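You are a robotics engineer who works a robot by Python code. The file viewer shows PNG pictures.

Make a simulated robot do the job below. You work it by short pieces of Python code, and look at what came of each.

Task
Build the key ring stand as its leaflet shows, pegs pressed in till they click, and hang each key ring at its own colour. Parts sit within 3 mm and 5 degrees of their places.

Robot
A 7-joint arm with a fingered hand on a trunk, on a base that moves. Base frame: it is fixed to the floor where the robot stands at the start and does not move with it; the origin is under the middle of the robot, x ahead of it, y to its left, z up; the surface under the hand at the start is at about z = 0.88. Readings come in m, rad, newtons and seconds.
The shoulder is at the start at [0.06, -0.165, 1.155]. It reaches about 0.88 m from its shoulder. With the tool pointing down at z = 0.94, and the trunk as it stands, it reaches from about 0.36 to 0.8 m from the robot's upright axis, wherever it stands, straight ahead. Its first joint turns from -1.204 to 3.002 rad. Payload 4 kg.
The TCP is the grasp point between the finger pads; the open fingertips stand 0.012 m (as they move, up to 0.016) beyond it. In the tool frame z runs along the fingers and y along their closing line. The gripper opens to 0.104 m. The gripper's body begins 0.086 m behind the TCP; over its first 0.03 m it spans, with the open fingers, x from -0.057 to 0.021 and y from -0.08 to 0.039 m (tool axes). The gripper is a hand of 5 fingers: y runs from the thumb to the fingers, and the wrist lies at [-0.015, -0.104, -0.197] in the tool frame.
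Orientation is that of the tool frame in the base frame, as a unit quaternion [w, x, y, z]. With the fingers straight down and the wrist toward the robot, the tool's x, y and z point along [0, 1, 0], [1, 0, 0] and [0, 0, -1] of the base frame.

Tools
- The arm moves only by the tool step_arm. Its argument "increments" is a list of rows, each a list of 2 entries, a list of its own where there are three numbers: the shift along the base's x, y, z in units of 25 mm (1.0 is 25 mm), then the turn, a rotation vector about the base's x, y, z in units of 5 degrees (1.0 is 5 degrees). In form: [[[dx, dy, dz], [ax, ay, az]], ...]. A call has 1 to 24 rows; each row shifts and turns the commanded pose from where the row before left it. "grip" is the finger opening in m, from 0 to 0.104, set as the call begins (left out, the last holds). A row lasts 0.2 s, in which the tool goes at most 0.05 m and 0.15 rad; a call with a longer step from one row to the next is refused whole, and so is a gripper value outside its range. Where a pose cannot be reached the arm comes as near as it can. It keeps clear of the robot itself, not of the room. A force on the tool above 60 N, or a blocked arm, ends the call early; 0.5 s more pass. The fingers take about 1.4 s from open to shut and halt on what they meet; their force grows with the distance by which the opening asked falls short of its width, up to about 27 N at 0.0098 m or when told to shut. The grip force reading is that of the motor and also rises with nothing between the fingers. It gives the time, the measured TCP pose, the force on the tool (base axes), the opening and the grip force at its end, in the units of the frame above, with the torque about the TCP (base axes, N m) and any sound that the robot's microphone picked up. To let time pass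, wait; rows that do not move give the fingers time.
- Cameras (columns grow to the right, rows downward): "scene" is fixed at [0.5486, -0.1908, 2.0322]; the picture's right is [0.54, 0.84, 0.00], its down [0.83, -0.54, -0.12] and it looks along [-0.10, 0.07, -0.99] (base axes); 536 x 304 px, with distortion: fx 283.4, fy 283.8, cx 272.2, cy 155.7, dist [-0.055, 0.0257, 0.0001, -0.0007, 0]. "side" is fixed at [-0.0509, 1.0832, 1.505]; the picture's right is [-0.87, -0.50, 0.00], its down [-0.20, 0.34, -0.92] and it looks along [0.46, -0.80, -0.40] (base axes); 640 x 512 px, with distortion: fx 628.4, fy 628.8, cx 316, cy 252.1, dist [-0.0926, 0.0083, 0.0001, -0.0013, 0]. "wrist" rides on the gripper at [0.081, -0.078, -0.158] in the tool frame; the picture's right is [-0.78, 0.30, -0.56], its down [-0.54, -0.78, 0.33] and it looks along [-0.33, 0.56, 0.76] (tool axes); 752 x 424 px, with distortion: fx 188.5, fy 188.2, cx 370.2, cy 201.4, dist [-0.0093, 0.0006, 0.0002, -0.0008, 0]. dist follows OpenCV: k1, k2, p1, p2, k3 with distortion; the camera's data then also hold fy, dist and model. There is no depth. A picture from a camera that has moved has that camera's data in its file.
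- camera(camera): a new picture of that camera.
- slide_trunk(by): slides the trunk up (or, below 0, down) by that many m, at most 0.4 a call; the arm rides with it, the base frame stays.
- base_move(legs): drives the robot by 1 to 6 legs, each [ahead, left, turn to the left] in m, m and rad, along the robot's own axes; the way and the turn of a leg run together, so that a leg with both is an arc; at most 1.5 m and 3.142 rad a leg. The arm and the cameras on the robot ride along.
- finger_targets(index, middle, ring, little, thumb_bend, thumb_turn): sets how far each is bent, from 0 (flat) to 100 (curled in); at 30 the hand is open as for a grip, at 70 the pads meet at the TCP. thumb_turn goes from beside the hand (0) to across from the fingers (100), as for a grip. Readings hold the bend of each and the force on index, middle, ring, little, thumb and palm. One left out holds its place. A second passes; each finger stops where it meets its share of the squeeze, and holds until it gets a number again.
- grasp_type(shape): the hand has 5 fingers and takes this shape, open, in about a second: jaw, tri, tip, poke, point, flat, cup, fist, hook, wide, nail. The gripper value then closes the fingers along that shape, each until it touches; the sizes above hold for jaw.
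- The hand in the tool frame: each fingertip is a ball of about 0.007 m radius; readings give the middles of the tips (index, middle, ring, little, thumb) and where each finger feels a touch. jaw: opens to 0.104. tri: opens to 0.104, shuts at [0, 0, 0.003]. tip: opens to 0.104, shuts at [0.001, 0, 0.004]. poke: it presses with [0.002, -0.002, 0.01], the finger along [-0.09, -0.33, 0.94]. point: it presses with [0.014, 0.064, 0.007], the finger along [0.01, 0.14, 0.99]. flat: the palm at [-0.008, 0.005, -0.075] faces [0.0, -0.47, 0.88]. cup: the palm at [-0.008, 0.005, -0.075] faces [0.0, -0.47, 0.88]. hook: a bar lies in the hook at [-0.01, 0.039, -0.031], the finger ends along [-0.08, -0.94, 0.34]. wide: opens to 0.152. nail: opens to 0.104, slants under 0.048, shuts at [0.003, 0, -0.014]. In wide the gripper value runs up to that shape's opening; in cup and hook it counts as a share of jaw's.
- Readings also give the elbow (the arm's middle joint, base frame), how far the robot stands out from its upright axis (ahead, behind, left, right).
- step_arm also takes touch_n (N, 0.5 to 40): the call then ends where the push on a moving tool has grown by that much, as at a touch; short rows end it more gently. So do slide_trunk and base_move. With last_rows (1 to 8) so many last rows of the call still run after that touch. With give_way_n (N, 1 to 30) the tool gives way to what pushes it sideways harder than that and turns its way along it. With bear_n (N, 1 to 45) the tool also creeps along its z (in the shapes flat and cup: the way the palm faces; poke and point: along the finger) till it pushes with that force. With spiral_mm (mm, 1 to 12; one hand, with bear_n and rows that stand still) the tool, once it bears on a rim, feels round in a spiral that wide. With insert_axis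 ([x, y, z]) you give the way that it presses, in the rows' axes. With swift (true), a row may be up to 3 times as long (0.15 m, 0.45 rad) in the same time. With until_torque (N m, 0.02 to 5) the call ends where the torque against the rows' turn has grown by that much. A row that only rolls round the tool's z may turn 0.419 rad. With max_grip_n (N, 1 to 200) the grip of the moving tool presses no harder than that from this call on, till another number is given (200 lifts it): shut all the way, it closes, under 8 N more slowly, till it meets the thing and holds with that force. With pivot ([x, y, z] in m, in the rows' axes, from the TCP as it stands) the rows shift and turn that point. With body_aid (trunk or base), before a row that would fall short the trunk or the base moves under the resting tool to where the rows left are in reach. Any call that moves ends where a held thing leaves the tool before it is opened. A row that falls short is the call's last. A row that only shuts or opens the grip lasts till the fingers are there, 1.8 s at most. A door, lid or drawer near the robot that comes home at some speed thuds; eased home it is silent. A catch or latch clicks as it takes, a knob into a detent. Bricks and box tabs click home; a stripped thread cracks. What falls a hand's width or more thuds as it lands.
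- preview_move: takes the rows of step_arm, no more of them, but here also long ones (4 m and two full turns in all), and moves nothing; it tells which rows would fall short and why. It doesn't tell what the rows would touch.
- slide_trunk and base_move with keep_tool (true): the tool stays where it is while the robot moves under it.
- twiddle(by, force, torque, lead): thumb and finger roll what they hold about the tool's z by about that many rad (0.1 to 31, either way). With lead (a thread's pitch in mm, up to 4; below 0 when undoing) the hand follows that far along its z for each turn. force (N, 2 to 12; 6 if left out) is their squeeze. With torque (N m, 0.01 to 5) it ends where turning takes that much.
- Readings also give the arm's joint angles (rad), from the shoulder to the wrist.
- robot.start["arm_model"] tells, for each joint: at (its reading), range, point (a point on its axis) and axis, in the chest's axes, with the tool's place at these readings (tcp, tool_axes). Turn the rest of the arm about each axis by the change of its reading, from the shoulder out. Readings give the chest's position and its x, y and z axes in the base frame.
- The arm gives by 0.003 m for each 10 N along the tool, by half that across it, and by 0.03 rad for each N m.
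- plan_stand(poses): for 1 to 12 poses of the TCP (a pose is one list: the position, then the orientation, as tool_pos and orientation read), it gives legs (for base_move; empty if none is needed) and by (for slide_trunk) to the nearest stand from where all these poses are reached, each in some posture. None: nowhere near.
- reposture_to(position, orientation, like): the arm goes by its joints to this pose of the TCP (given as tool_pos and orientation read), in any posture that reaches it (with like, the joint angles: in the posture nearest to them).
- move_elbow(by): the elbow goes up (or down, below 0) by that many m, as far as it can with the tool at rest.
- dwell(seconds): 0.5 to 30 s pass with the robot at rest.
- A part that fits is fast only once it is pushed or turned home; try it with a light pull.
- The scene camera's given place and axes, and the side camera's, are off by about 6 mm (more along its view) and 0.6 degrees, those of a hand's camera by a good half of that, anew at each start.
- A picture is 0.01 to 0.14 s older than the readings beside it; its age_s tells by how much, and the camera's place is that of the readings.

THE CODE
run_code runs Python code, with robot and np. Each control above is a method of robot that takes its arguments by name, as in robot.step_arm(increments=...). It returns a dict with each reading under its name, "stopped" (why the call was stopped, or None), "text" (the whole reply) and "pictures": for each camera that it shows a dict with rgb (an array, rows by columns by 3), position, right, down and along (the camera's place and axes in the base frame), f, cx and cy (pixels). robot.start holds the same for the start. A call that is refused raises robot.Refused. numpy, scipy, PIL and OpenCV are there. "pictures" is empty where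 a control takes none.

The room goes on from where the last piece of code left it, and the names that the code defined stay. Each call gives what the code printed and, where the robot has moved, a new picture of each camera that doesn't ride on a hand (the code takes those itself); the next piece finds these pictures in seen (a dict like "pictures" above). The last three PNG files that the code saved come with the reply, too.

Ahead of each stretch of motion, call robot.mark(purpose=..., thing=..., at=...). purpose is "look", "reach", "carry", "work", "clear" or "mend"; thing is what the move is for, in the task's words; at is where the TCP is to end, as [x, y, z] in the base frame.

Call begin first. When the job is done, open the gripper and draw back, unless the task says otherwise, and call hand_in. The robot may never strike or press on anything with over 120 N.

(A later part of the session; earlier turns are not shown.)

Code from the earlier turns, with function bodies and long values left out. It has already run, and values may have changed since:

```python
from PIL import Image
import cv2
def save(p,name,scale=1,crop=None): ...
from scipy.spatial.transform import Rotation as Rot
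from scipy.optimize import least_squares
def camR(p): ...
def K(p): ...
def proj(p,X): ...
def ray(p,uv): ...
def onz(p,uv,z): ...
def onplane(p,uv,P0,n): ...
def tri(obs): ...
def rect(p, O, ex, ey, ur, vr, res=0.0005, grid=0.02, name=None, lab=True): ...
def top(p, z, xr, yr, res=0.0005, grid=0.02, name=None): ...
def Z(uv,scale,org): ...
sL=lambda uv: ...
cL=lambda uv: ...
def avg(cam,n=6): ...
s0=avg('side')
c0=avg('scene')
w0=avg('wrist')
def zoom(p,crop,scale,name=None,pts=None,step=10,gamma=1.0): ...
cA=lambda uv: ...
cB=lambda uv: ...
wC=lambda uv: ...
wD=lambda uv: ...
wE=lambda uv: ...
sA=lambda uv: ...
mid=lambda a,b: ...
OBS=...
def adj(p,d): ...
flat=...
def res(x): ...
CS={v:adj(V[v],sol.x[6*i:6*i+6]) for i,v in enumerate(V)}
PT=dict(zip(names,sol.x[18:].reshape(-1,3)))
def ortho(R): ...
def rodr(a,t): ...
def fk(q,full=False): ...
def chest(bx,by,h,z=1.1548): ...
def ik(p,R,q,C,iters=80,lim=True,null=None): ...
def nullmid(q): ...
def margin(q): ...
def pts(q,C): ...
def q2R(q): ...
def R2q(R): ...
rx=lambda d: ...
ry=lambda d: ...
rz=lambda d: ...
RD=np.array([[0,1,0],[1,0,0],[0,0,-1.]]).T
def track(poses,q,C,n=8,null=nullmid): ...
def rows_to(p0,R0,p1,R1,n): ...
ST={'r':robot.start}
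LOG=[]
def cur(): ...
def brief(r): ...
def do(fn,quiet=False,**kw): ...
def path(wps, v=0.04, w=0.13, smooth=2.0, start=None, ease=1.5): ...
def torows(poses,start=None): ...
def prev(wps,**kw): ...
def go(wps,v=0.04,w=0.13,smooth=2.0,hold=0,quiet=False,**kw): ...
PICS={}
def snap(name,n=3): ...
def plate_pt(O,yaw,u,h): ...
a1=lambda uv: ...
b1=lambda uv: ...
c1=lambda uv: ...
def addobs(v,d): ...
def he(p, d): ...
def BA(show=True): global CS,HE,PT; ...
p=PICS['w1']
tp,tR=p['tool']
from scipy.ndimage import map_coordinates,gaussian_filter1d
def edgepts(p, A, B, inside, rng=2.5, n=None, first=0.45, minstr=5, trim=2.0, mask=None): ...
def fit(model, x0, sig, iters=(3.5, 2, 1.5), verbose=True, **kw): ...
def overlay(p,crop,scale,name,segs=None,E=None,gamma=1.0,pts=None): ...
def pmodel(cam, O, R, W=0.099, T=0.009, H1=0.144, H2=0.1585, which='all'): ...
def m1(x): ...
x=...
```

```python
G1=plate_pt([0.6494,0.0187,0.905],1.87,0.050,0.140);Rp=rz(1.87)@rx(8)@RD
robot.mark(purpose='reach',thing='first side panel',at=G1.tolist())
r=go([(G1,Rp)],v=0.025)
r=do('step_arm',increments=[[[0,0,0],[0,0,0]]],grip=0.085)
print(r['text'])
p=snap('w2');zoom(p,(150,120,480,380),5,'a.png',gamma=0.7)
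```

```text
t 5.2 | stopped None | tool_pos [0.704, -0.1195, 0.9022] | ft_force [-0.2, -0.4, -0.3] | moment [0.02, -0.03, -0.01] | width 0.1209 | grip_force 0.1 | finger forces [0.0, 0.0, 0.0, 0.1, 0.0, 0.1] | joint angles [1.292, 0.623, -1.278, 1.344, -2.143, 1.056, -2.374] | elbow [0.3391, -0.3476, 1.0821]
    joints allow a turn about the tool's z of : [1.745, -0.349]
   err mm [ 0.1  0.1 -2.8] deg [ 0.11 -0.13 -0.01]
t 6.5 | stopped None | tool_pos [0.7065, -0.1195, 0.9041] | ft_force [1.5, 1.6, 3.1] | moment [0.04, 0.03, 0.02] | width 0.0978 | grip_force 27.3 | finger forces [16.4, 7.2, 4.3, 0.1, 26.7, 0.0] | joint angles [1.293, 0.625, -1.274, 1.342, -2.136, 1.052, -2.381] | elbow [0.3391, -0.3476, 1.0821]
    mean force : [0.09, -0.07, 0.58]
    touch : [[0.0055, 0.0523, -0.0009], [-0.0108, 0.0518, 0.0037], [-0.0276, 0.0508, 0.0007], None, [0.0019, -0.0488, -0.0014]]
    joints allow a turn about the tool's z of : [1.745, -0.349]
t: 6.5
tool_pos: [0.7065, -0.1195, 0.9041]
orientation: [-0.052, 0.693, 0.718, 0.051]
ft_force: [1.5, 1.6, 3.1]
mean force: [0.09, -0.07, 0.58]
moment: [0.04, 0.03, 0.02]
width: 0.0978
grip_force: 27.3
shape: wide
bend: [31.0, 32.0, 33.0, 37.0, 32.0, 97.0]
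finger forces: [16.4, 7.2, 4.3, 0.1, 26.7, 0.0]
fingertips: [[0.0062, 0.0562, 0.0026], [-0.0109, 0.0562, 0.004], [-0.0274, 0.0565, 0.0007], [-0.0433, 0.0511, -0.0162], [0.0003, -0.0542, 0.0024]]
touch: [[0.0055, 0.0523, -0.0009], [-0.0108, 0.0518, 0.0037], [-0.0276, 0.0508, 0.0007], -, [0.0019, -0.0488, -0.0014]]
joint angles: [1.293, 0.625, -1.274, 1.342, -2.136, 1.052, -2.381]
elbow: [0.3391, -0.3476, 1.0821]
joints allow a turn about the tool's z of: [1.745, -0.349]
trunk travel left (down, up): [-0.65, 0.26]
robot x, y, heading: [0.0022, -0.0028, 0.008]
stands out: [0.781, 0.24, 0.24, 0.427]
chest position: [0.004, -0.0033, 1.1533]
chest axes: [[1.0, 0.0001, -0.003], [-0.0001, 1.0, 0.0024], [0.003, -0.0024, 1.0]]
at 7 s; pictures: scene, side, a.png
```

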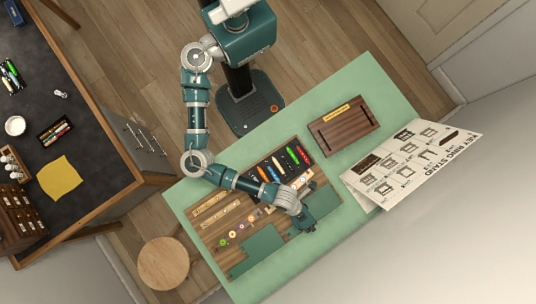

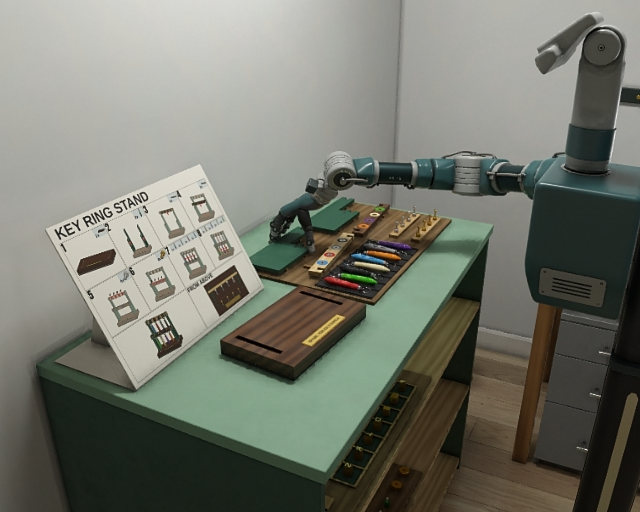

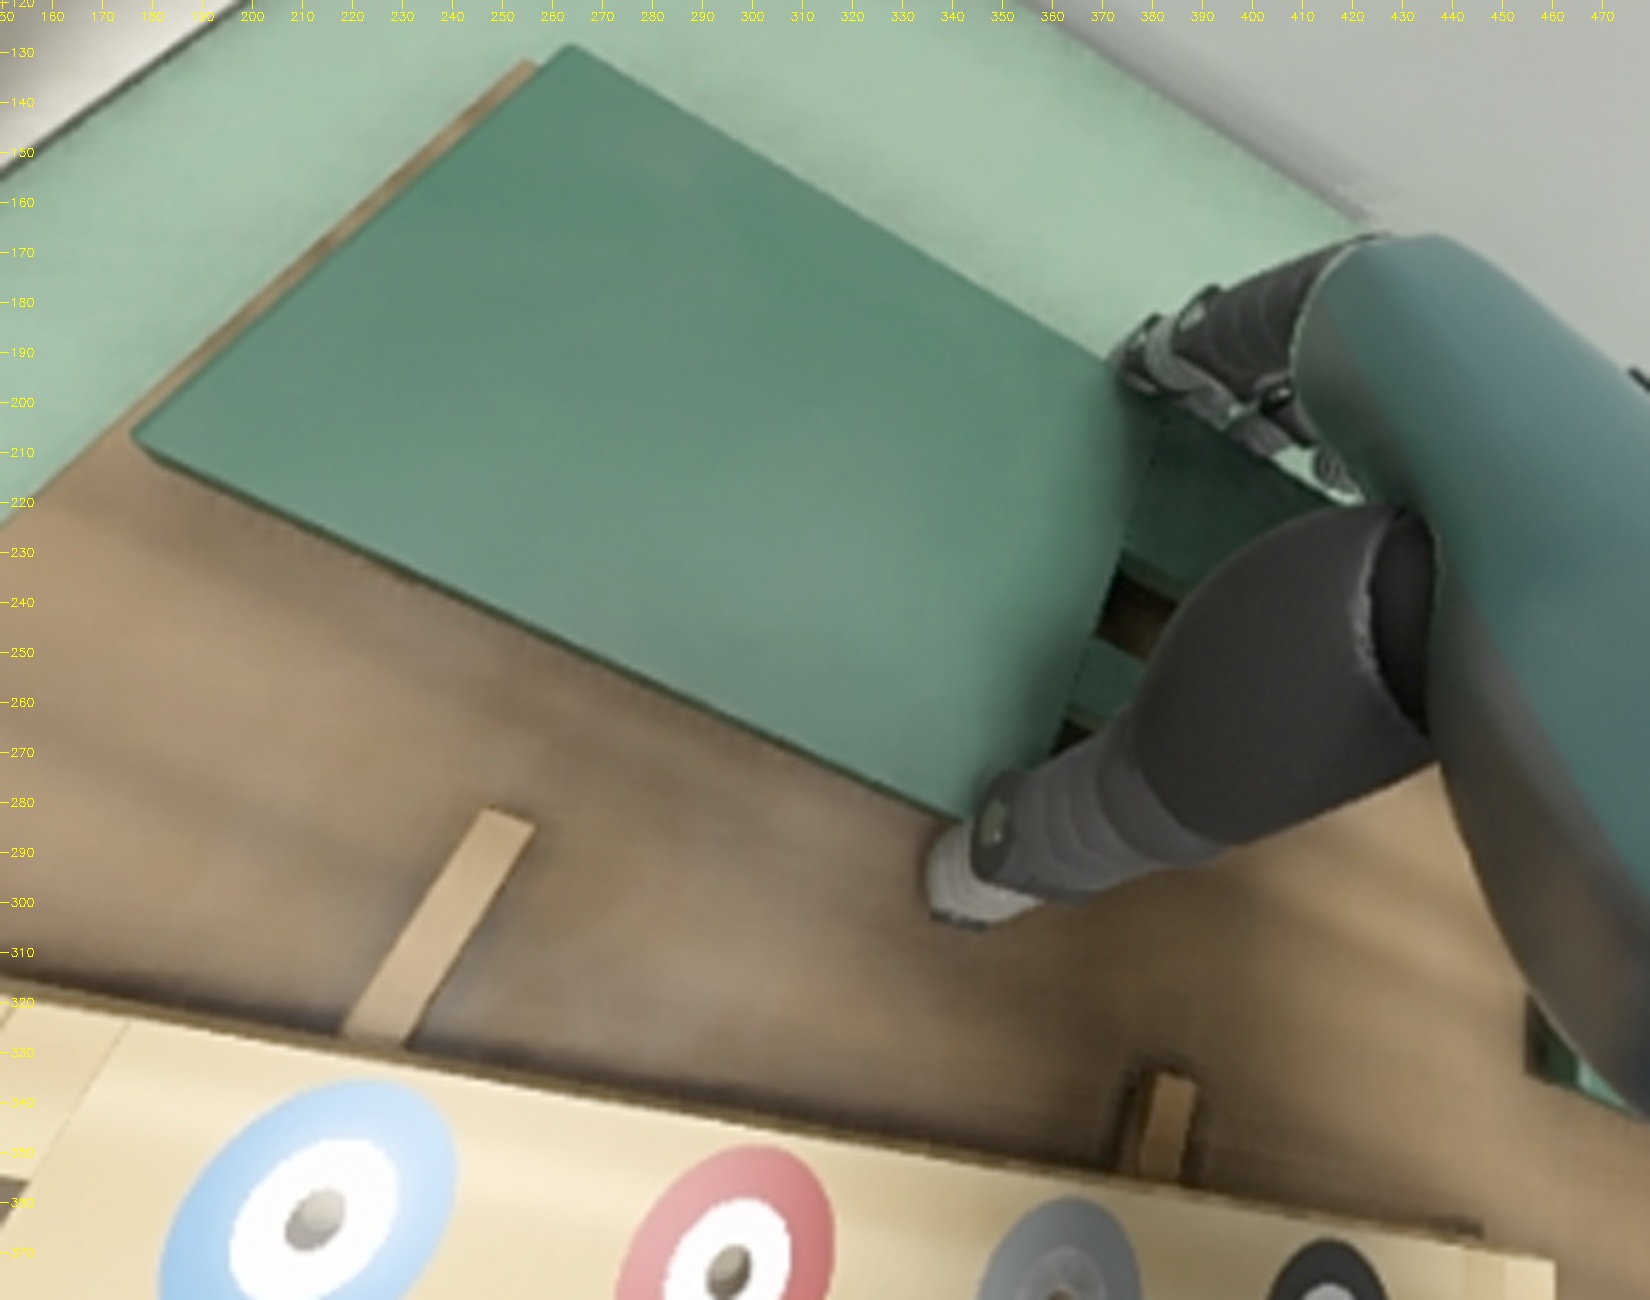

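```python
for k,p in PICS.items():
    r=p['r'];cp=np.array(r['chest position']);cR=ortho(np.array(r['chest axes']).T);a,b=fk(np.array(r['joint angles']))
    print(k,'cam in tool',p['tool'][1].T@(p['position']-p['tool'][0]),'tool-fk',p['tool'][0]-(cp+cR@a),np.degrees(Rot.from_matrix(p['tool'][1]@(cR@b).T).as_rotvec()),p['position'])
for fn,kw,r in LOG:
    cp=np.array(r['chest position']);cR=ortho(np.array(r['chest axes']).T);a,b=fk(np.array(r['joint angles']));print(fn,r['tool_pos'],cp+cR@a,a)
p=PICS['w2']
zoom(p,(100,300,520,424),4,'a.png',pts=[proj(he(p,HE),PT[n]) for n in ['blue','red','grey','black','orange','purple','p2nb']])
zoom(p,(0,0,300,300),5,'b.png',pts=[proj(he(p,HE),PT[n]) for n in ['fBR','faBR','faTR','trBL','p1fb','p1nb']])
```

```text
w0 cam in tool [ 0.0813 -0.0801 -0.1603] tool-fk [ 0.0037 -0.0026 -0.0006] [0.2305 0.311  0.0762] [0.4428 0.0737 1.2736]
w1 cam in tool [ 0.0804 -0.0794 -0.1599] tool-fk [ 0.0017 -0.0014 -0.0018] [ 0.0765  0.3217 -0.0894] [ 0.6172 -0.0596  1.1387]
w2 cam in tool [ 0.0815 -0.0802 -0.1605] tool-fk [ 0.0024 -0.0012 -0.0022] [0.0629 0.305  0.0157] [ 0.6241 -0.065   1.0746]
grasp_type [0.5219, -0.0071, 1.1123] [ 0.5181 -0.0041  1.113 ] [ 0.5152 -0.0033 -0.0404]
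step_arm [0.6984, -0.1159, 0.9697] [ 0.6967 -0.1145  0.9715] [ 0.693  -0.1116 -0.1793]
step_arm [0.704, -0.1195, 0.9022] [ 0.7036 -0.118   0.9039] [ 0.6999 -0.1152 -0.2468]
step_arm [0.7065, -0.1195, 0.9041] [ 0.7041 -0.1183  0.9063] [ 0.7008 -0.1157 -0.2446]
at 7 s; pictures: a.png, b.png
```

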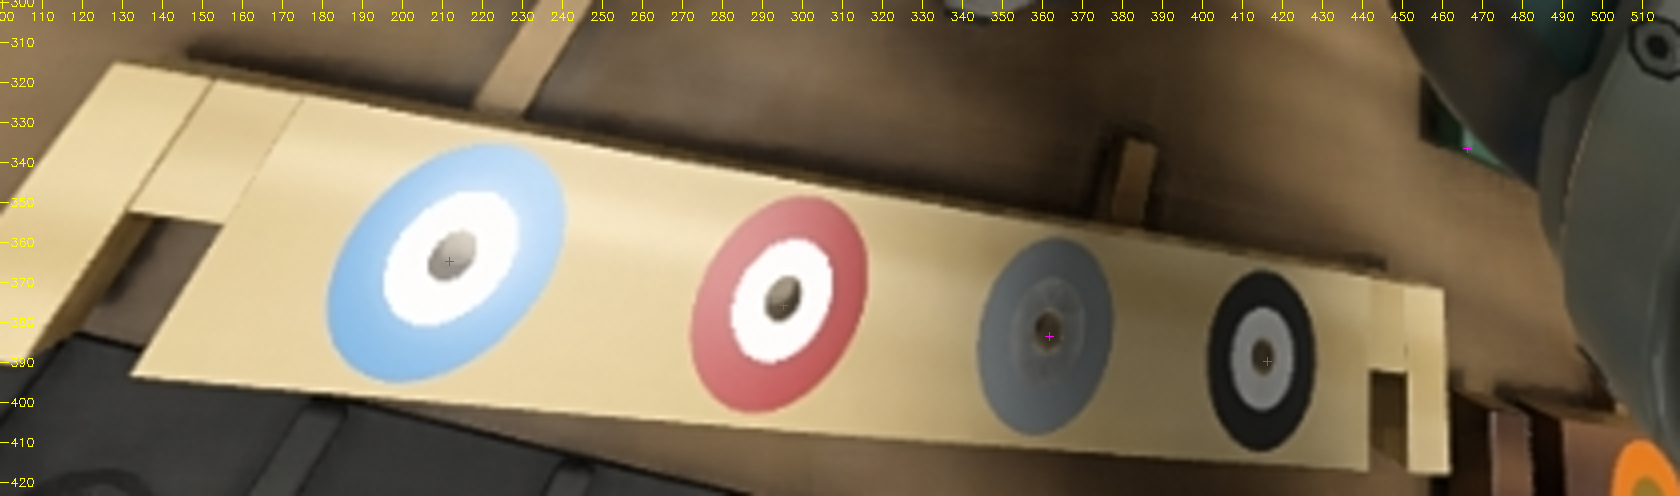

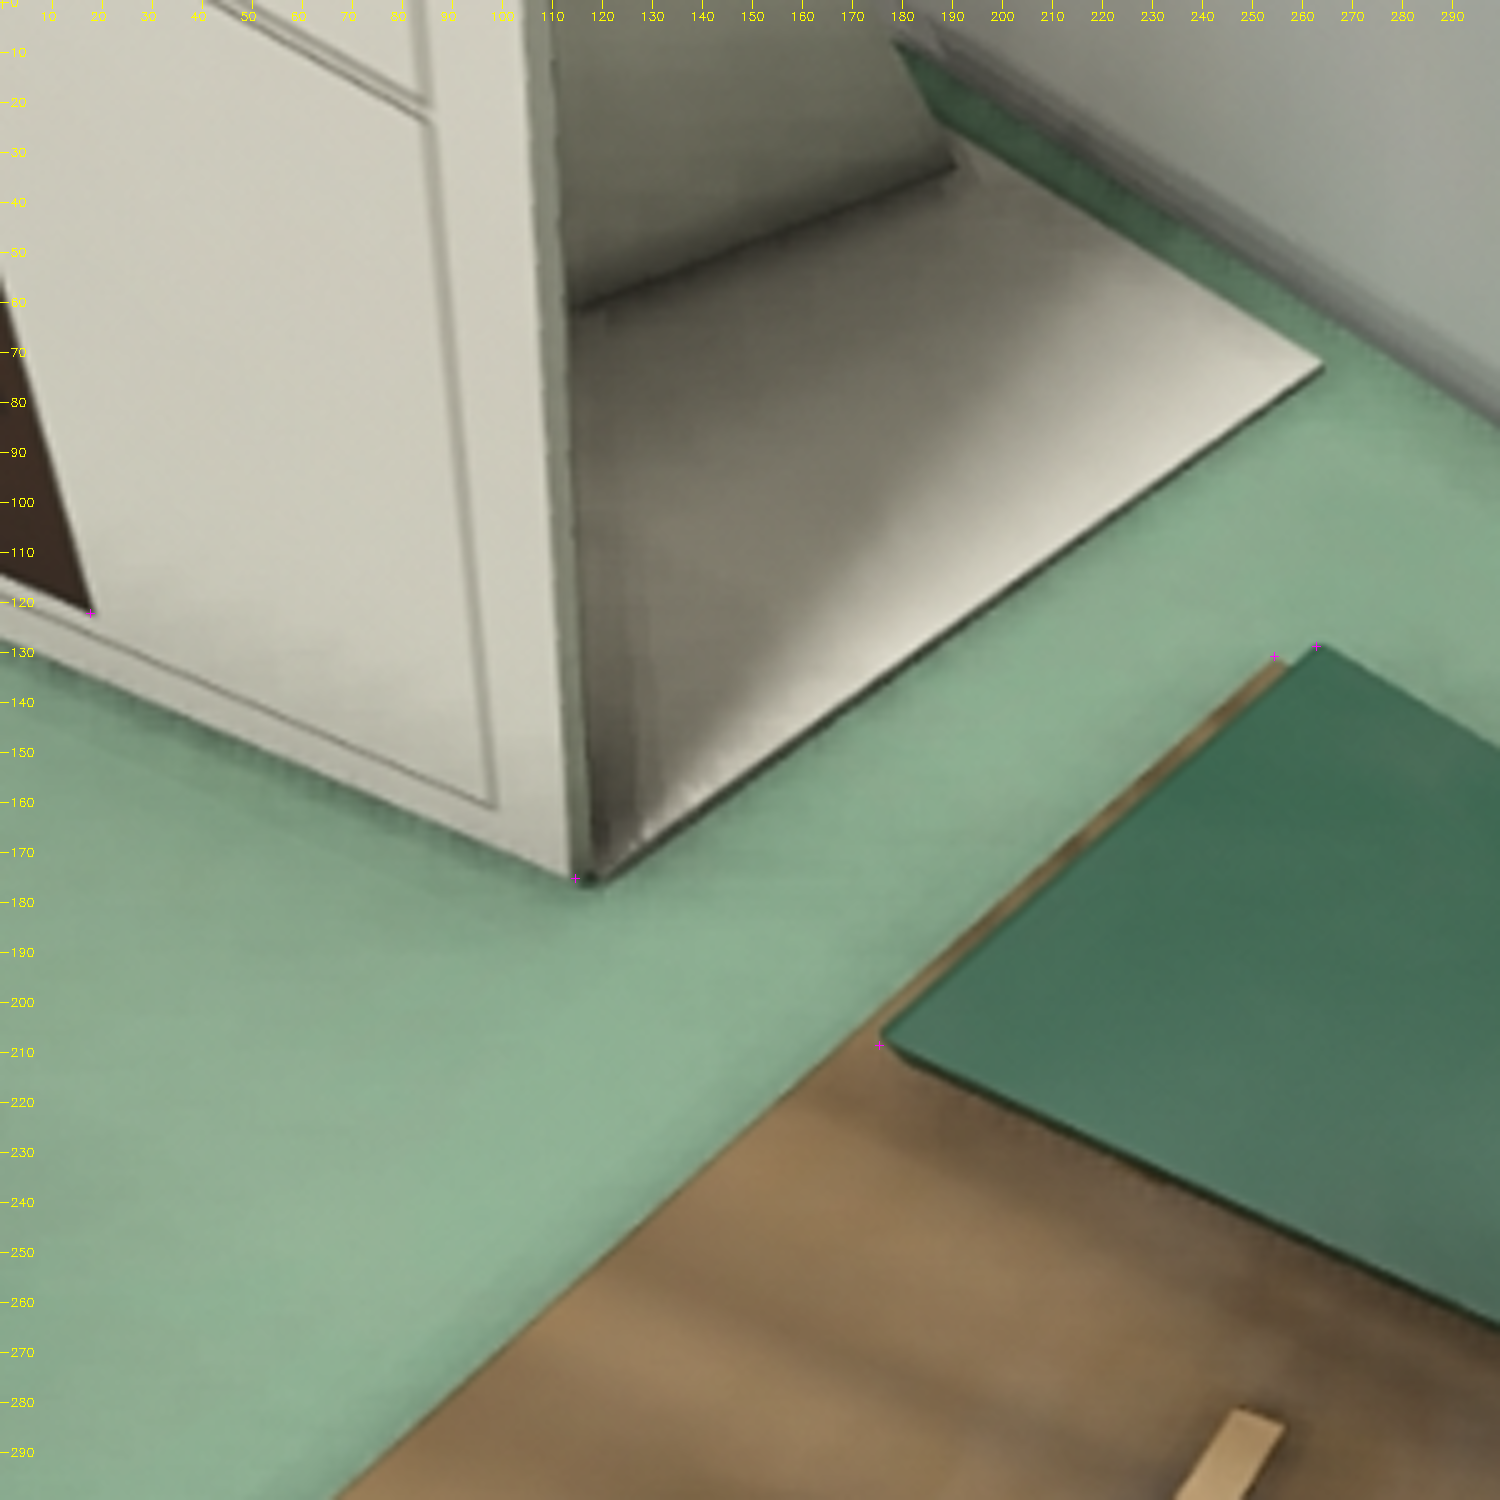

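```python
a2=lambda uv:Z(uv,4,(100,300));b2=lambda uv:Z(uv,5,(0,0))
addobs('w2',{'blue':a2((452,255)),'red':a2((783,298)),'grey':a2((1048,332)),'black':a2((1263,356)),'fBR':b2((571,879)),'faBR':b2((94,616)),'trBL':b2((1276,657))})
addobs('w2',{'ft':b2((1325,364)),'fi':b2((496,808))});addobs('w1',{'fi':c1((765,972))});addobs('w0',{'fi':wC((1787,475))})
BA(False);print(PT['blue'],PT['bBR'],PT['sRF'],PT['sRB'],PT['trBL'])
PW=0.100
def m2(x,cam):
    R=Rot.from_rotvec(x[3:6]).as_matrix()@R_in;O=x[:3]
    return pmodel(cam,O,R,PW,H2=0.125)[0]
R_in=rz(1.87)@np.array([[1,0,0],[0,-1,0],[0,0,1.]])
x=fit(lambda x:m2(x,CS['w2']),[0.6494,0.0187,0.906,0,0,0],[.003,.003,.001,.01,.01,.02])
# commanded pose bookkeeping
CAMOFF=np.array([0.0811,-0.0799,-0.1602])
CAMROT=ortho(sum(camR(PICS[k])@PICS[k]['tool'][1] for k in ('w0','w1','w2')))
def toolpose(p):
    R=camR(p).T@CAMROT;return p['position']-R@CAMOFF,R
def meas(): return toolpose(robot.camera(camera='wrist')['pictures']['wrist'])
print(meas())
tot=np.zeros(3);Rt=np.eye(3)
for fn,kw,r in LOG:
    for row in kw.get('increments',[]): tot+=np.array(row[0])*0.025;Rt=Rot.from_rotvec(np.radians(np.array(row[1])*5)).as_matrix()@Rt
pm,Rm=meas();p00,R00=toolpose(w0)
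print('measured minus sum of rows',pm-tot,np.degrees(Rot.from_matrix(Rm@(Rt@RD).T).as_rotvec()),'start',p00,np.degrees(Rot.from_matrix(R00@RD.T).as_rotvec()))
```

```text
HE [-0.0017  0.001   0.0026  0.001   0.0019 -0.0012]
c [-0.     -0.0006  0.0105  0.0068 -0.0067  0.0064]
s [ 0.0003  0.0047  0.002   0.0016  0.0035 -0.0047]
w0 [ 0.0002 -0.0002 -0.0003 -0.0004 -0.0005 -0.0006]
w1 [-0.0001  0.0002 -0.0002  0.0005  0.0003  0.0014]
w2 [-0.0001 -0.0001  0.0004 -0.0003 -0.     -0.0006]
[ 0.5851 -0.0581  0.9094] [0.5663 0.0729 0.9118] [0.4501 0.1031 0.912 ] [0.5501 0.0985 0.912 ] [0.7534 0.0351 0.8898]
x [ 0.6517  0.0218  0.9018  0.0057 -0.0347 -0.0109]
sd [0.0002 0.0003 0.0006 0.0034 0.0042 0.0013]
res [(39, -0.04, 0.35), (40, 0.0, 0.04), (39, 0.0, 0.04)]
(array([ 0.7062, -0.1191,  0.9044]), array([[-0.0343,  0.9994, -0.0036],
       [ 0.9887,  0.0345,  0.1458],
       [ 0.1458,  0.0014, -0.9893]]))
measured minus sum of rows [ 0.5213 -0.0056  1.1144] [0.0874 0.0496 0.0812] start [ 0.5222 -0.0071  1.113 ] [0.0949 0.1938 0.013 ]
at 7 s; pictures: none, as the robot has not moved
```

```python
CMD={'p':pm.copy(),'R':Rm.copy()}
def cur(): return CMD['p'].copy(),CMD['R'].copy()
def sync():
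    CMD['p'],CMD['R']=meas()
def do(fn,quiet=False,**kw):
    r=getattr(robot,fn)(**kw)
    if 'tool_pos' in r: ST['r']=r
    LOG.append((fn,kw,{k:v for k,v in r.items() if k!='pictures'}))
    if not quiet: brief(r)
    if fn=='step_arm' and not r['stopped'] and 'short' not in r['text'] and not any(k in kw for k in ('bear_n','give_way_n','spiral_mm','pivot','body_aid')):
        for row in kw['increments']:
            CMD['p']=CMD['p']+np.array(row[0])*0.025;CMD['R']=Rot.from_rotvec(np.radians(np.array(row[1])*5)).as_matrix()@CMD['R']
    elif fn not in ('grasp_type','finger_targets','dwell'): sync()
    return r
def brief(r):
    ks=['t','stopped','tool_pos','ft_force','moment','width','grip_force','finger forces','joint angles','elbow']
    print(' | '.join('%s %s'%(k,r.get(k)) for k in ks if k in r))
    known=set(ks)|{'text','orientation','shape','bend','fingertips','trunk travel left (down, up)','robot x, y, heading','stands out','chest position','chest axes','pictures',"joints allow a turn about the tool's z of"}
    for k in r:
        if k not in known: print('   ',k,':',r[k])
    for line in r['text'].split('\n'):
        if line.split(':')[0] not in r: print('   TEXT',line)
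def go(wps,v=0.04,w=0.13,smooth=2.0,hold=0,quiet=False,**kw):
    ps=path(wps,v,w,smooth);rows=torows(ps)+[[[0,0,0],[0,0,0]]]*hold
    k=int(np.ceil(len(rows)/24));sz=int(np.ceil(len(rows)/k))
    for i in range(0,len(rows),sz):
        r=do('step_arm',quiet=quiet,increments=rows[i:i+sz],**kw)
        if r['stopped'] or 'short' in r['text']: 
            if quiet: brief(r)
            break
    p,R=meas()
    if not quiet: print('   err mm',np.round((p-ps[-1][0])*1000,1),'deg',np.round(np.degrees(Rot.from_matrix(R@ps[-1][1].T).as_rotvec()),2))
    return r
def snap(name,n=3):
    p=avg('wrist',n);p['tool']=toolpose(p);p['r']={k:v for k,v in ST['r'].items() if k!='pictures'};PICS[name]=p;return p
Ri=rz(-2.6)@rx(-90)@rx(8)@RD
p_,R_=cur()
prev([(p_+[0,0,0.05],R_),(np.array([0.62,-0.12,1.05]),rx(-25)@R_),(np.array([0.50,-0.125,1.10]),Ri)])
robot.mark(purpose='carry',thing='first side panel',at=[0.5,0.1,1.035])
r=go([(p_+[0,0,0.05],R_)],v=0.02)
p=snap('w3');zoom(p,(150,120,480,380),5,'a.png',gamma=0.7)
```

```text
16 rows; every row is in reach
t 8.0 | stopped None | tool_pos [0.7072, -0.1191, 0.9531] | ft_force [0.1, -0.1, -0.5] | moment [-0.09, 0.02, -0.01] | width 0.0968 | grip_force 27.2 | finger forces [15.0, 6.8, 4.2, 0.3, 26.1, 0.0] | joint angles [1.37, 0.627, -1.253, 1.358, -2.087, 1.14, -2.395] | elbow [0.3422, -0.348, 1.1026]
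    touch : [[0.0057, 0.0514, -0.0004], [-0.0104, 0.0518, 0.0043], [-0.0265, 0.0512, -0.0005], None, [0.0013, -0.0491, -0.0008]]
   err mm [ 1.3 -1.2 -1.8] deg [-0.14  0.   -0.17]
at 8 s; pictures: scene, side, a.png
```

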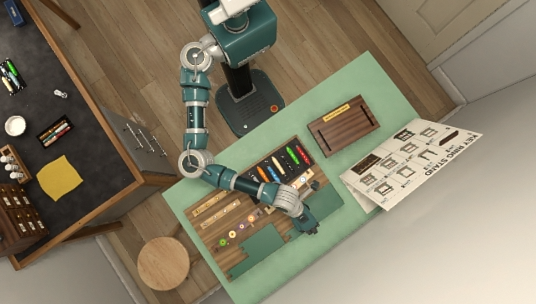

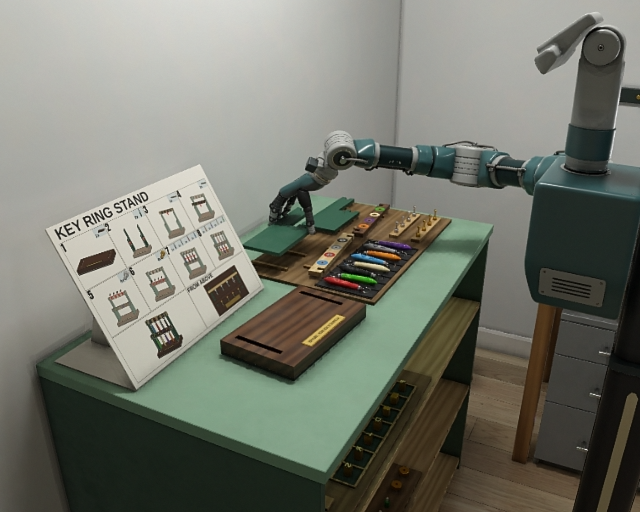

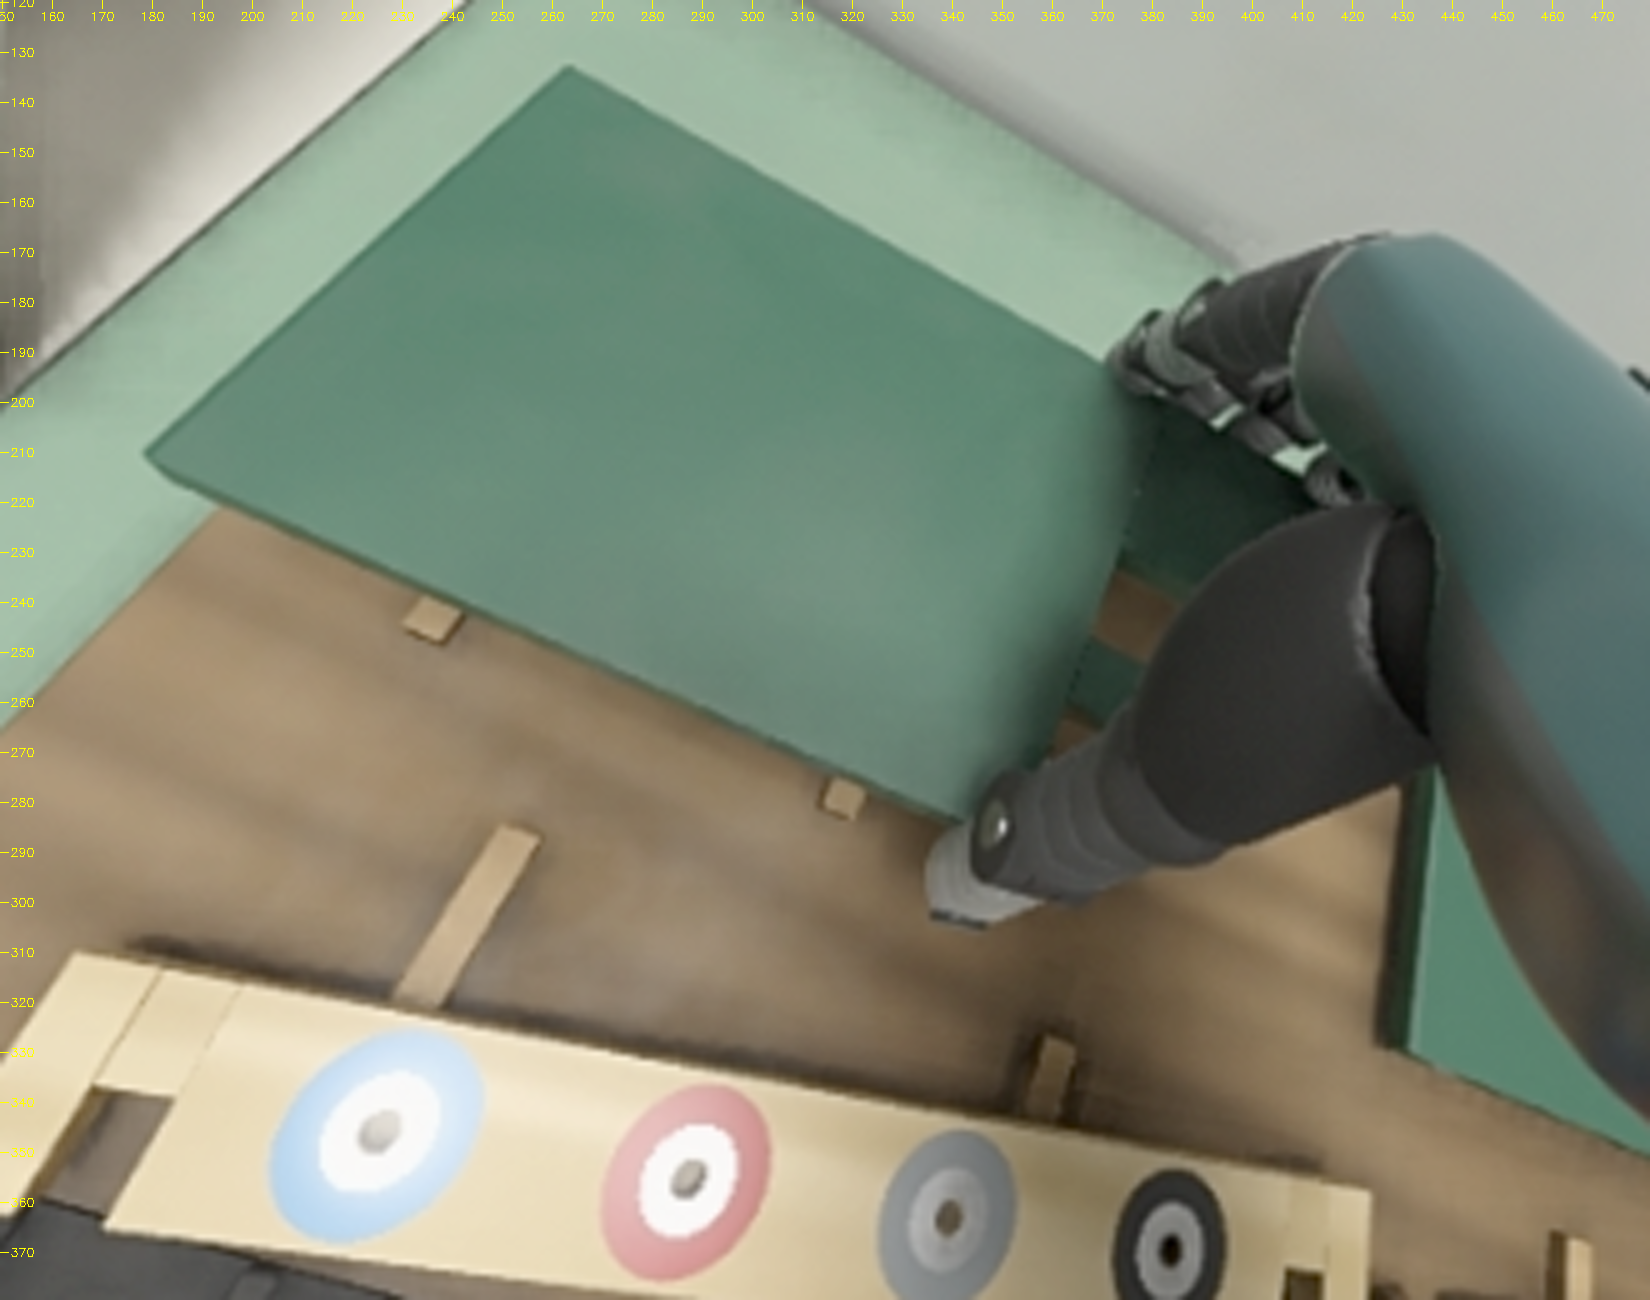

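```python
p_,R_=cur()
r=go([(np.array([0.63,-0.12,1.05]),rx(-22)@R_),(np.array([0.515,-0.118,1.092]),Ri)],v=0.035,w=0.12)
p=snap('w4');save(p,'a.png',2)
```

```text
t 11.6 | stopped None | tool_pos [0.5142, -0.1172, 1.0919] | ft_force [0.2, 0.2, -2.3] | moment [0.01, 0.0, 0.0] | width 0.0962 | grip_force 27.3 | finger forces [13.8, 7.0, 4.0, 0.1, 24.4, 0.1] | joint angles [2.192, 0.009, -2.304, 1.84, -1.915, 2.004, -2.129] | elbow [0.3406, -0.1514, 1.342]
    touch : [[0.0062, 0.0507, -0.0001], [-0.0111, 0.0512, 0.0039], [-0.0271, 0.0513, -0.0002], None, [0.0002, -0.0491, -0.0006]]
   err mm [-0.5 -0.9  0.6] deg [0.04 0.04 0.14]
at 12 s; pictures: scene, side, a.png
```

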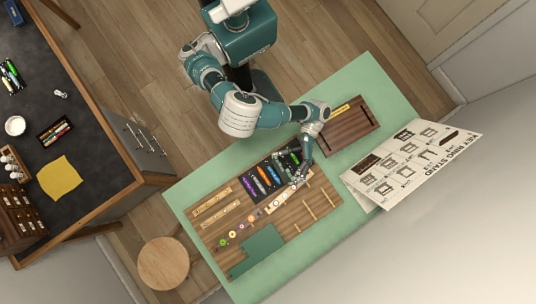

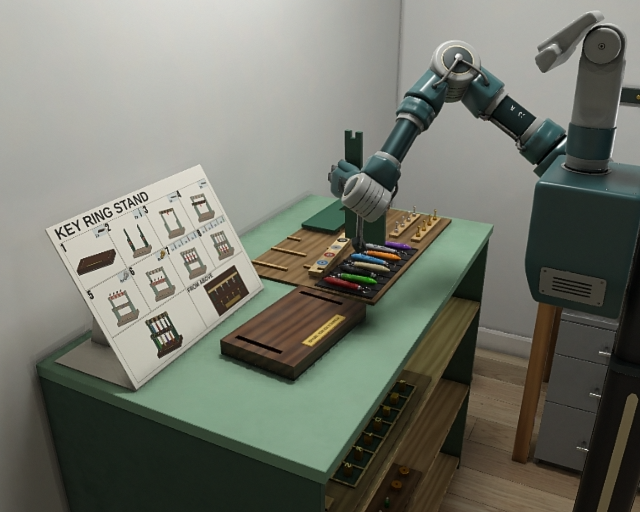

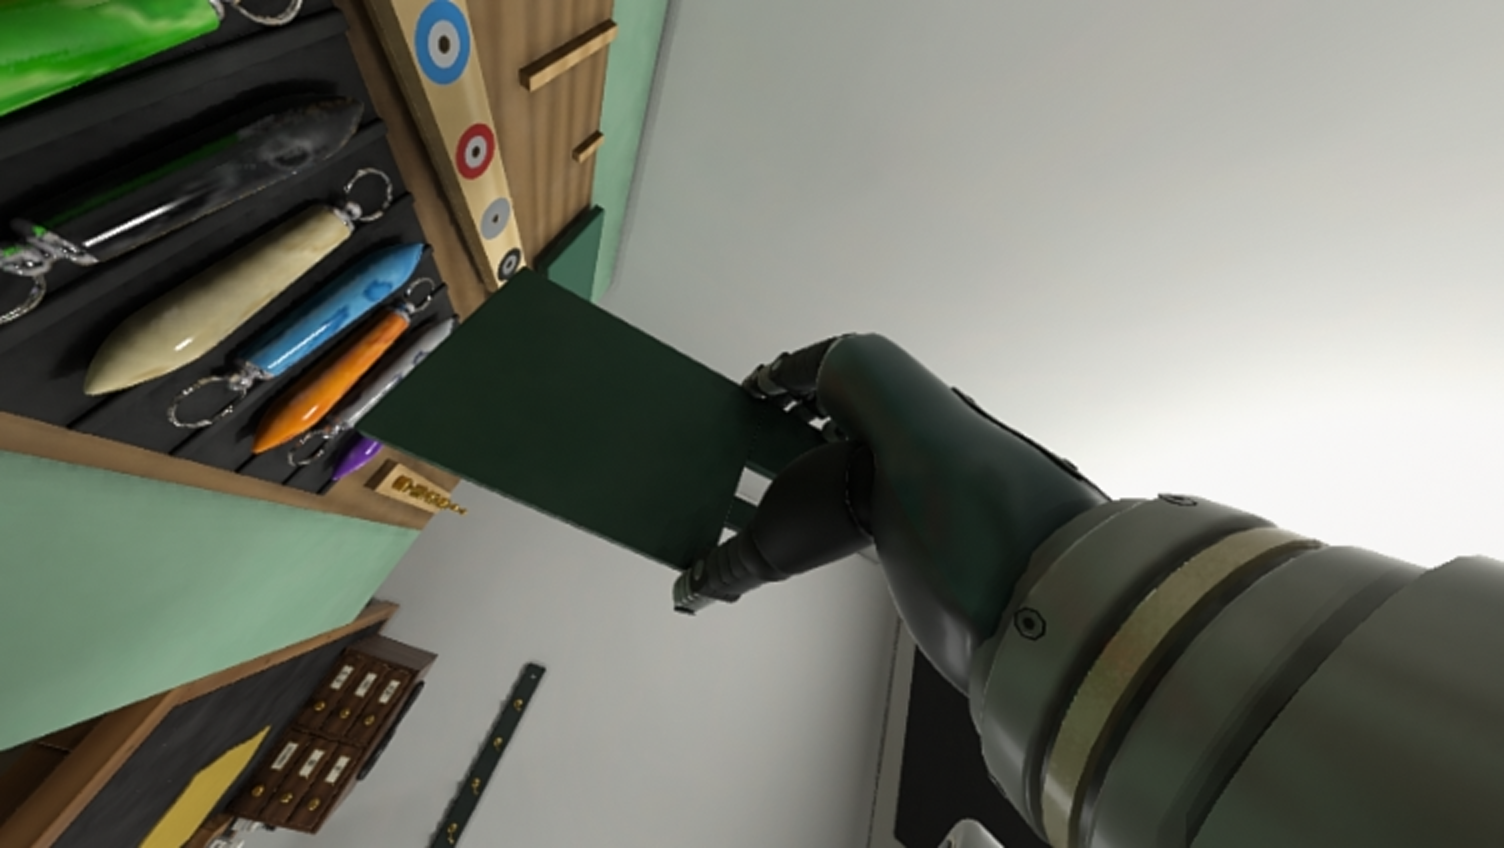

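```python
qn=np.array(ST['r']['joint angles'])
for bx,by,h in [(-0.015,0.22,0),(-0.03,0.25,0),(-0.03,0.28,-0.1),(-0.03,0.31,-0.17),(-0.04,0.34,-0.25)]:
    C=chest(bx,by,h);Rh=rodr([0,0,1],h);p_,R_=cur();st=(Rh@p_+[bx,by,0],Rh@R_)
    o=track([st,(np.array([.50,.104,1.07]),Ri),(np.array([.50,.104,1.03]),Ri),(np.array([.50,.16,1.06]),Ri)],qn,C,null=None)
    print(bx,by,h,st[0])
    for q,e,m in o: print('  ',np.round(q,2),round(e,4),round(m,2),pts(q,C)[3])
```

```text
-0.015 0.22 0 [0.5   0.102 1.092]
   [ 2.14 -0.01 -2.33  1.81 -1.93  1.99 -2.1 ] 0.0 0.02 [0.3355 0.0737 1.3268]
   [ 2.05 -0.03 -2.37  1.79 -1.95  1.99 -2.04] 0.0 0.02 [0.3491 0.0827 1.2997]
   [ 2.09 -0.15 -2.3   1.66 -1.87  2.01 -2.12] 0.0001 0.0 [0.3372 0.1239 1.311 ]
-0.03 0.25 0 [0.485 0.132 1.092]
   [ 2.15  0.06 -2.38  1.82 -1.99  1.94 -2.13] 0.0 0.03 [0.3192 0.0821 1.3297]
   [ 2.06  0.03 -2.41  1.8  -2.01  1.94 -2.06] 0.0 0.07 [0.3337 0.0906 1.3029]
   [ 2.09 -0.07 -2.32  1.69 -1.94  1.99 -2.14] 0.0 0.02 [0.3273 0.1265 1.3105]
-0.03 0.28 -0.1 [0.4706 0.1112 1.092 ]
   [ 2.15  0.02 -2.37  1.81 -2.04  1.89 -2.16] 0.0 0.03 [0.3017 0.09   1.3299]
   [ 2.06 -0.01 -2.41  1.79 -2.07  1.89 -2.09] 0.0 0.12 [0.3166 0.0975 1.3033]
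   [ 2.09 -0.11 -2.31  1.69 -1.99  1.94 -2.17] 0.0 0.07 [0.3121 0.133  1.3115]
-0.03 0.31 -0.17 [0.4576 0.1066 1.092 ]
   [ 2.15  0.02 -2.37  1.81 -2.09  1.84 -2.18] 0.0001 0.04 [0.2872 0.0989 1.3311]
   [ 2.07 -0.01 -2.41  1.79 -2.12  1.85 -2.11] 0.0 0.16 [0.3026 0.1056 1.3046]
   [ 2.1  -0.11 -2.31  1.71 -2.03  1.9  -2.18] 0.0 0.11 [0.2999 0.1405 1.3136]
-0.04 0.34 -0.25 [0.4298 0.0983 1.092 ]
   [ 2.14 -0.01 -2.38  1.76 -2.15  1.77 -2.22] 0.0 0.05 [0.2628 0.1114 1.3279]
   [ 2.06 -0.03 -2.41  1.74 -2.18  1.78 -2.16] 0.0 0.15 [0.2779 0.1169 1.3017]
   [ 2.09 -0.13 -2.31  1.67 -2.09  1.83 -2.22] 0.0 0.16 [0.2768 0.151  1.3115]
at 12 s; pictures: none, as the robot has not moved
```

```python
r=do('base_move',legs=[[-0.048,0.305,-0.17]]);print(r['robot x, y, heading'],r['chest position'],r['chest axes']);print(cur())
p=snap('w5');save(p,'a.png',2)
```

```text
t 14.2 | stopped None | tool_pos [0.4639, 0.1005, 1.0916] | ft_force [0.1, 0.3, -1.6] | moment [0.03, -0.02, -0.01] | width 0.097 | grip_force 27.2 | finger forces [13.8, 6.9, 3.6, 0.1, 24.1, 0.0] | joint angles [2.192, 0.01, -2.302, 1.84, -1.915, 2.004, -2.131] | elbow [0.2908, 0.0964, 1.3419]
    touch : [[0.0062, 0.0514, -0.0004], [-0.011, 0.0502, 0.004], [-0.0279, 0.0502, 0.0012], None, [0.0014, -0.0488, -0.0003]]
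[-0.0223, 0.305, -0.172] [-0.0194, 0.3034, 1.1549] [[0.9852, -0.1711, -0.0028], [0.1711, 0.9852, 0.0008], [0.0026, -0.0013, 1.0]]
(array([0.4644, 0.0978, 1.0937]), array([[ 0.031 ,  0.9769, -0.2115],
       [ 0.1398, -0.2137, -0.9668],
       [-0.9897,  0.0004, -0.1432]]))
at 14 s; pictures: scene, side, a.png
```

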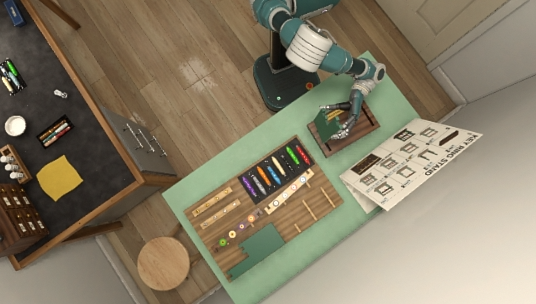

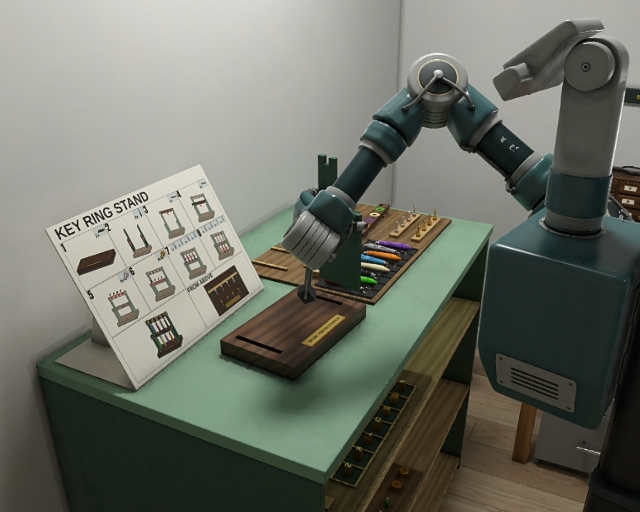

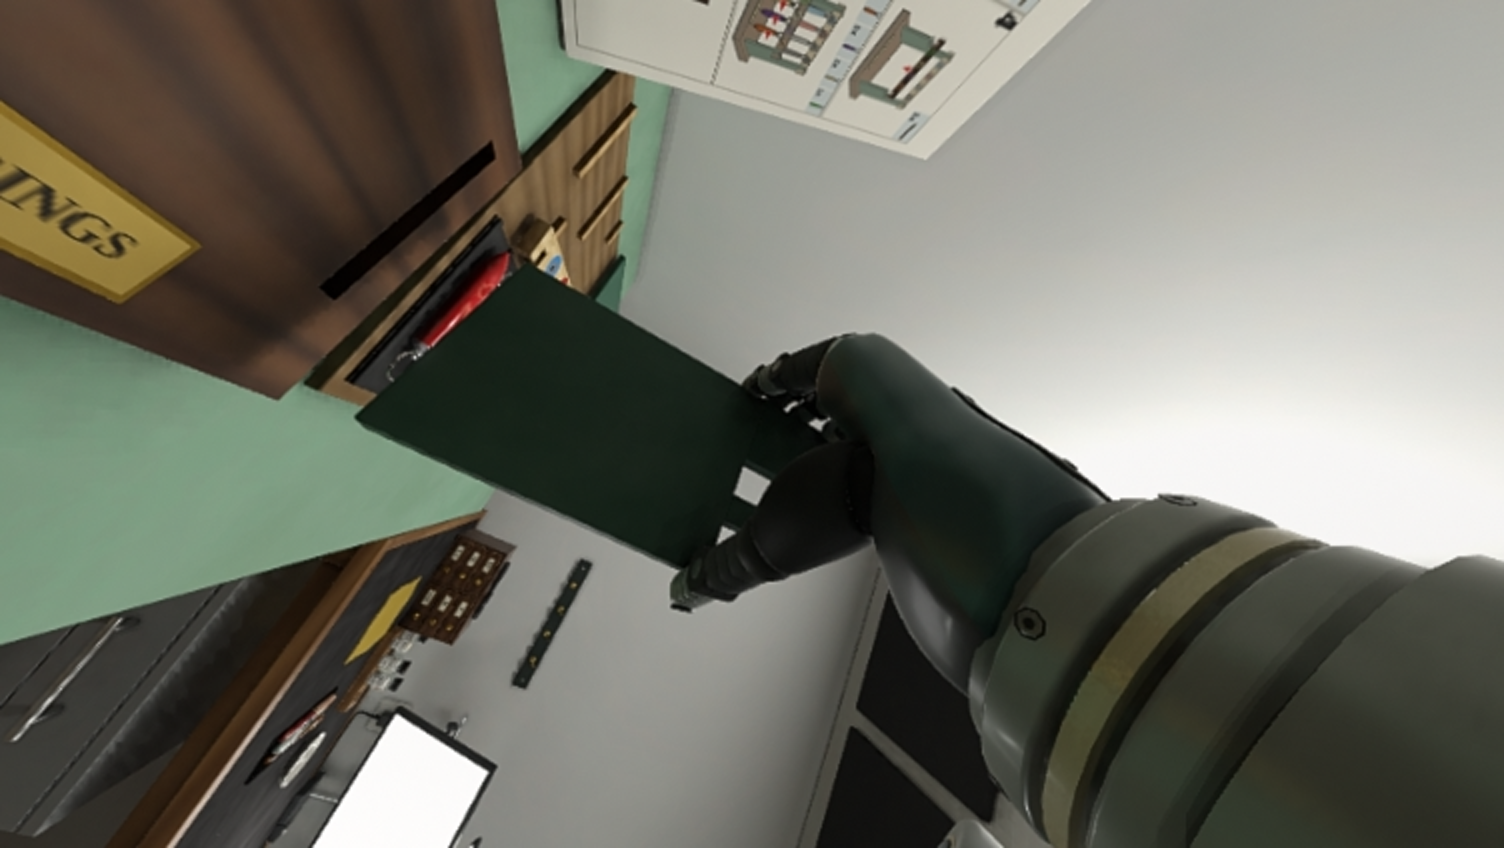

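```python
CAMOFF=np.array([0.081,-0.078,-0.158]);sync()
for k in PICS: PICS[k]['tool']=toolpose(PICS[k])
def rectsegs(cam,P,x0,x1,y0,y1,sides='fblr',opt={}):
    c=P((x0+x1)/2,(y0+y1)/2);d={'f':(P(x0,y0),P(x0,y1)),'b':(P(x1,y0),P(x1,y1)),'l':(P(x0,y1),P(x1,y1)),'r':(P(x0,y0),P(x1,y0))}
    return [(cam,d[s][0],d[s][1],c,opt) for s in sides]
def bmodel(cam,x,outer='fblr',slots='LR'):
    O=np.array(x[:3]);R=rz(x[3]);D,L,sx,sl,sw,sy=x[4:10];P=lambda a,b,c=0:O+R@np.array([a,b,c])
    out=rectsegs(cam,P,-D/2,D/2,-L/2,L/2,outer,{'first':0.6})
    for s in slots:
        y=sy if s=='L' else -sy
        for m in rectsegs(cam,P,sx-sl/2,sx+sl/2,y-sw/2,y+sw/2):
            out.append((cam,m[1],m[2],(m[1]+m[2])-m[3],{'first':0.5}))
    return out
xb=fit(lambda x:bmodel(CS['w0'],x)+bmodel(CS['s'],x,'fbl'),[0.4925,0.2053,0.912,-2.55,0.1593,0.2585,0.012,0.1005,0.0105,0.1044],[.003,.003,.0003,1,.003,.003,.003,.002,.002,.002],iters=(2,1.5,1.2))
XB=xb
p=PICS['w5'];cam=he(p,HE)
d=fit(lambda d:bmodel(adj(cam,d),XB,'fbr','R'),np.zeros(6),[.002]*3+[.004]*3,iters=(4,2,1.5))
cam5=adj(cam,d);overlay(cam5,(0,0,400,310),4,'a.png',fit.M,gamma=0.6)
s=avg('side');s=dict(CS['s'],rgb=s['rgb']);s.pop('_f',None);zoom(s,(280,140,400,330),7,'b.png',gamma=0.6)
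```

```text
x [ 0.4926  0.2056  0.9123 -2.4667  0.1596  0.2588  0.0121  0.1006  0.0105  0.1046]
sd [0.     0.     0.0001 0.0313 0.0001 0.0001 0.0001 0.0002 0.0001 0.    ]
res [(32, -0.04, 0.17), (40, 0.05, 0.03), (27, 0.01, 0.04), (39, 0.06, 0.17), (4, -0.01, 0.02), (3, 0.01, 0.05), (37, -0.07, 0.07), (36, -0.02, 0.07), (2, 0.49, 0.08), (2, -0.26, 0.07), (24, 0.13, 0.05), (24, 0.16, 0.04), (31, 0.02, 0.07), (32, -0.11, 0.04), (26, -0.13, 0.05), (2, -0.25, 0.01), (2, 0.16, 0.1), (16, -0.01, 0.05), (16, -0.1, 0.06), (2, -0.14, 0.06), (2, 0.26, 0.11), (14, -0.13, 0.04), (14, 0.08, 0.05)]
x [ 0.0009  0.0035 -0.0002  0.0011  0.0048 -0.0049]
sd [0.0005 0.0003 0.0004 0.0017 0.0014 0.0019]
res [(13, 0.04, 0.05), (12, 0.05, 0.14), (39, -0.01, 0.06), (3, -0.06, 0.1), (3, -0.1, 0.04), (37, 0.0, 0.06), (35, -0.02, 0.05)]
at 14 s; pictures: a.png, b.png
```

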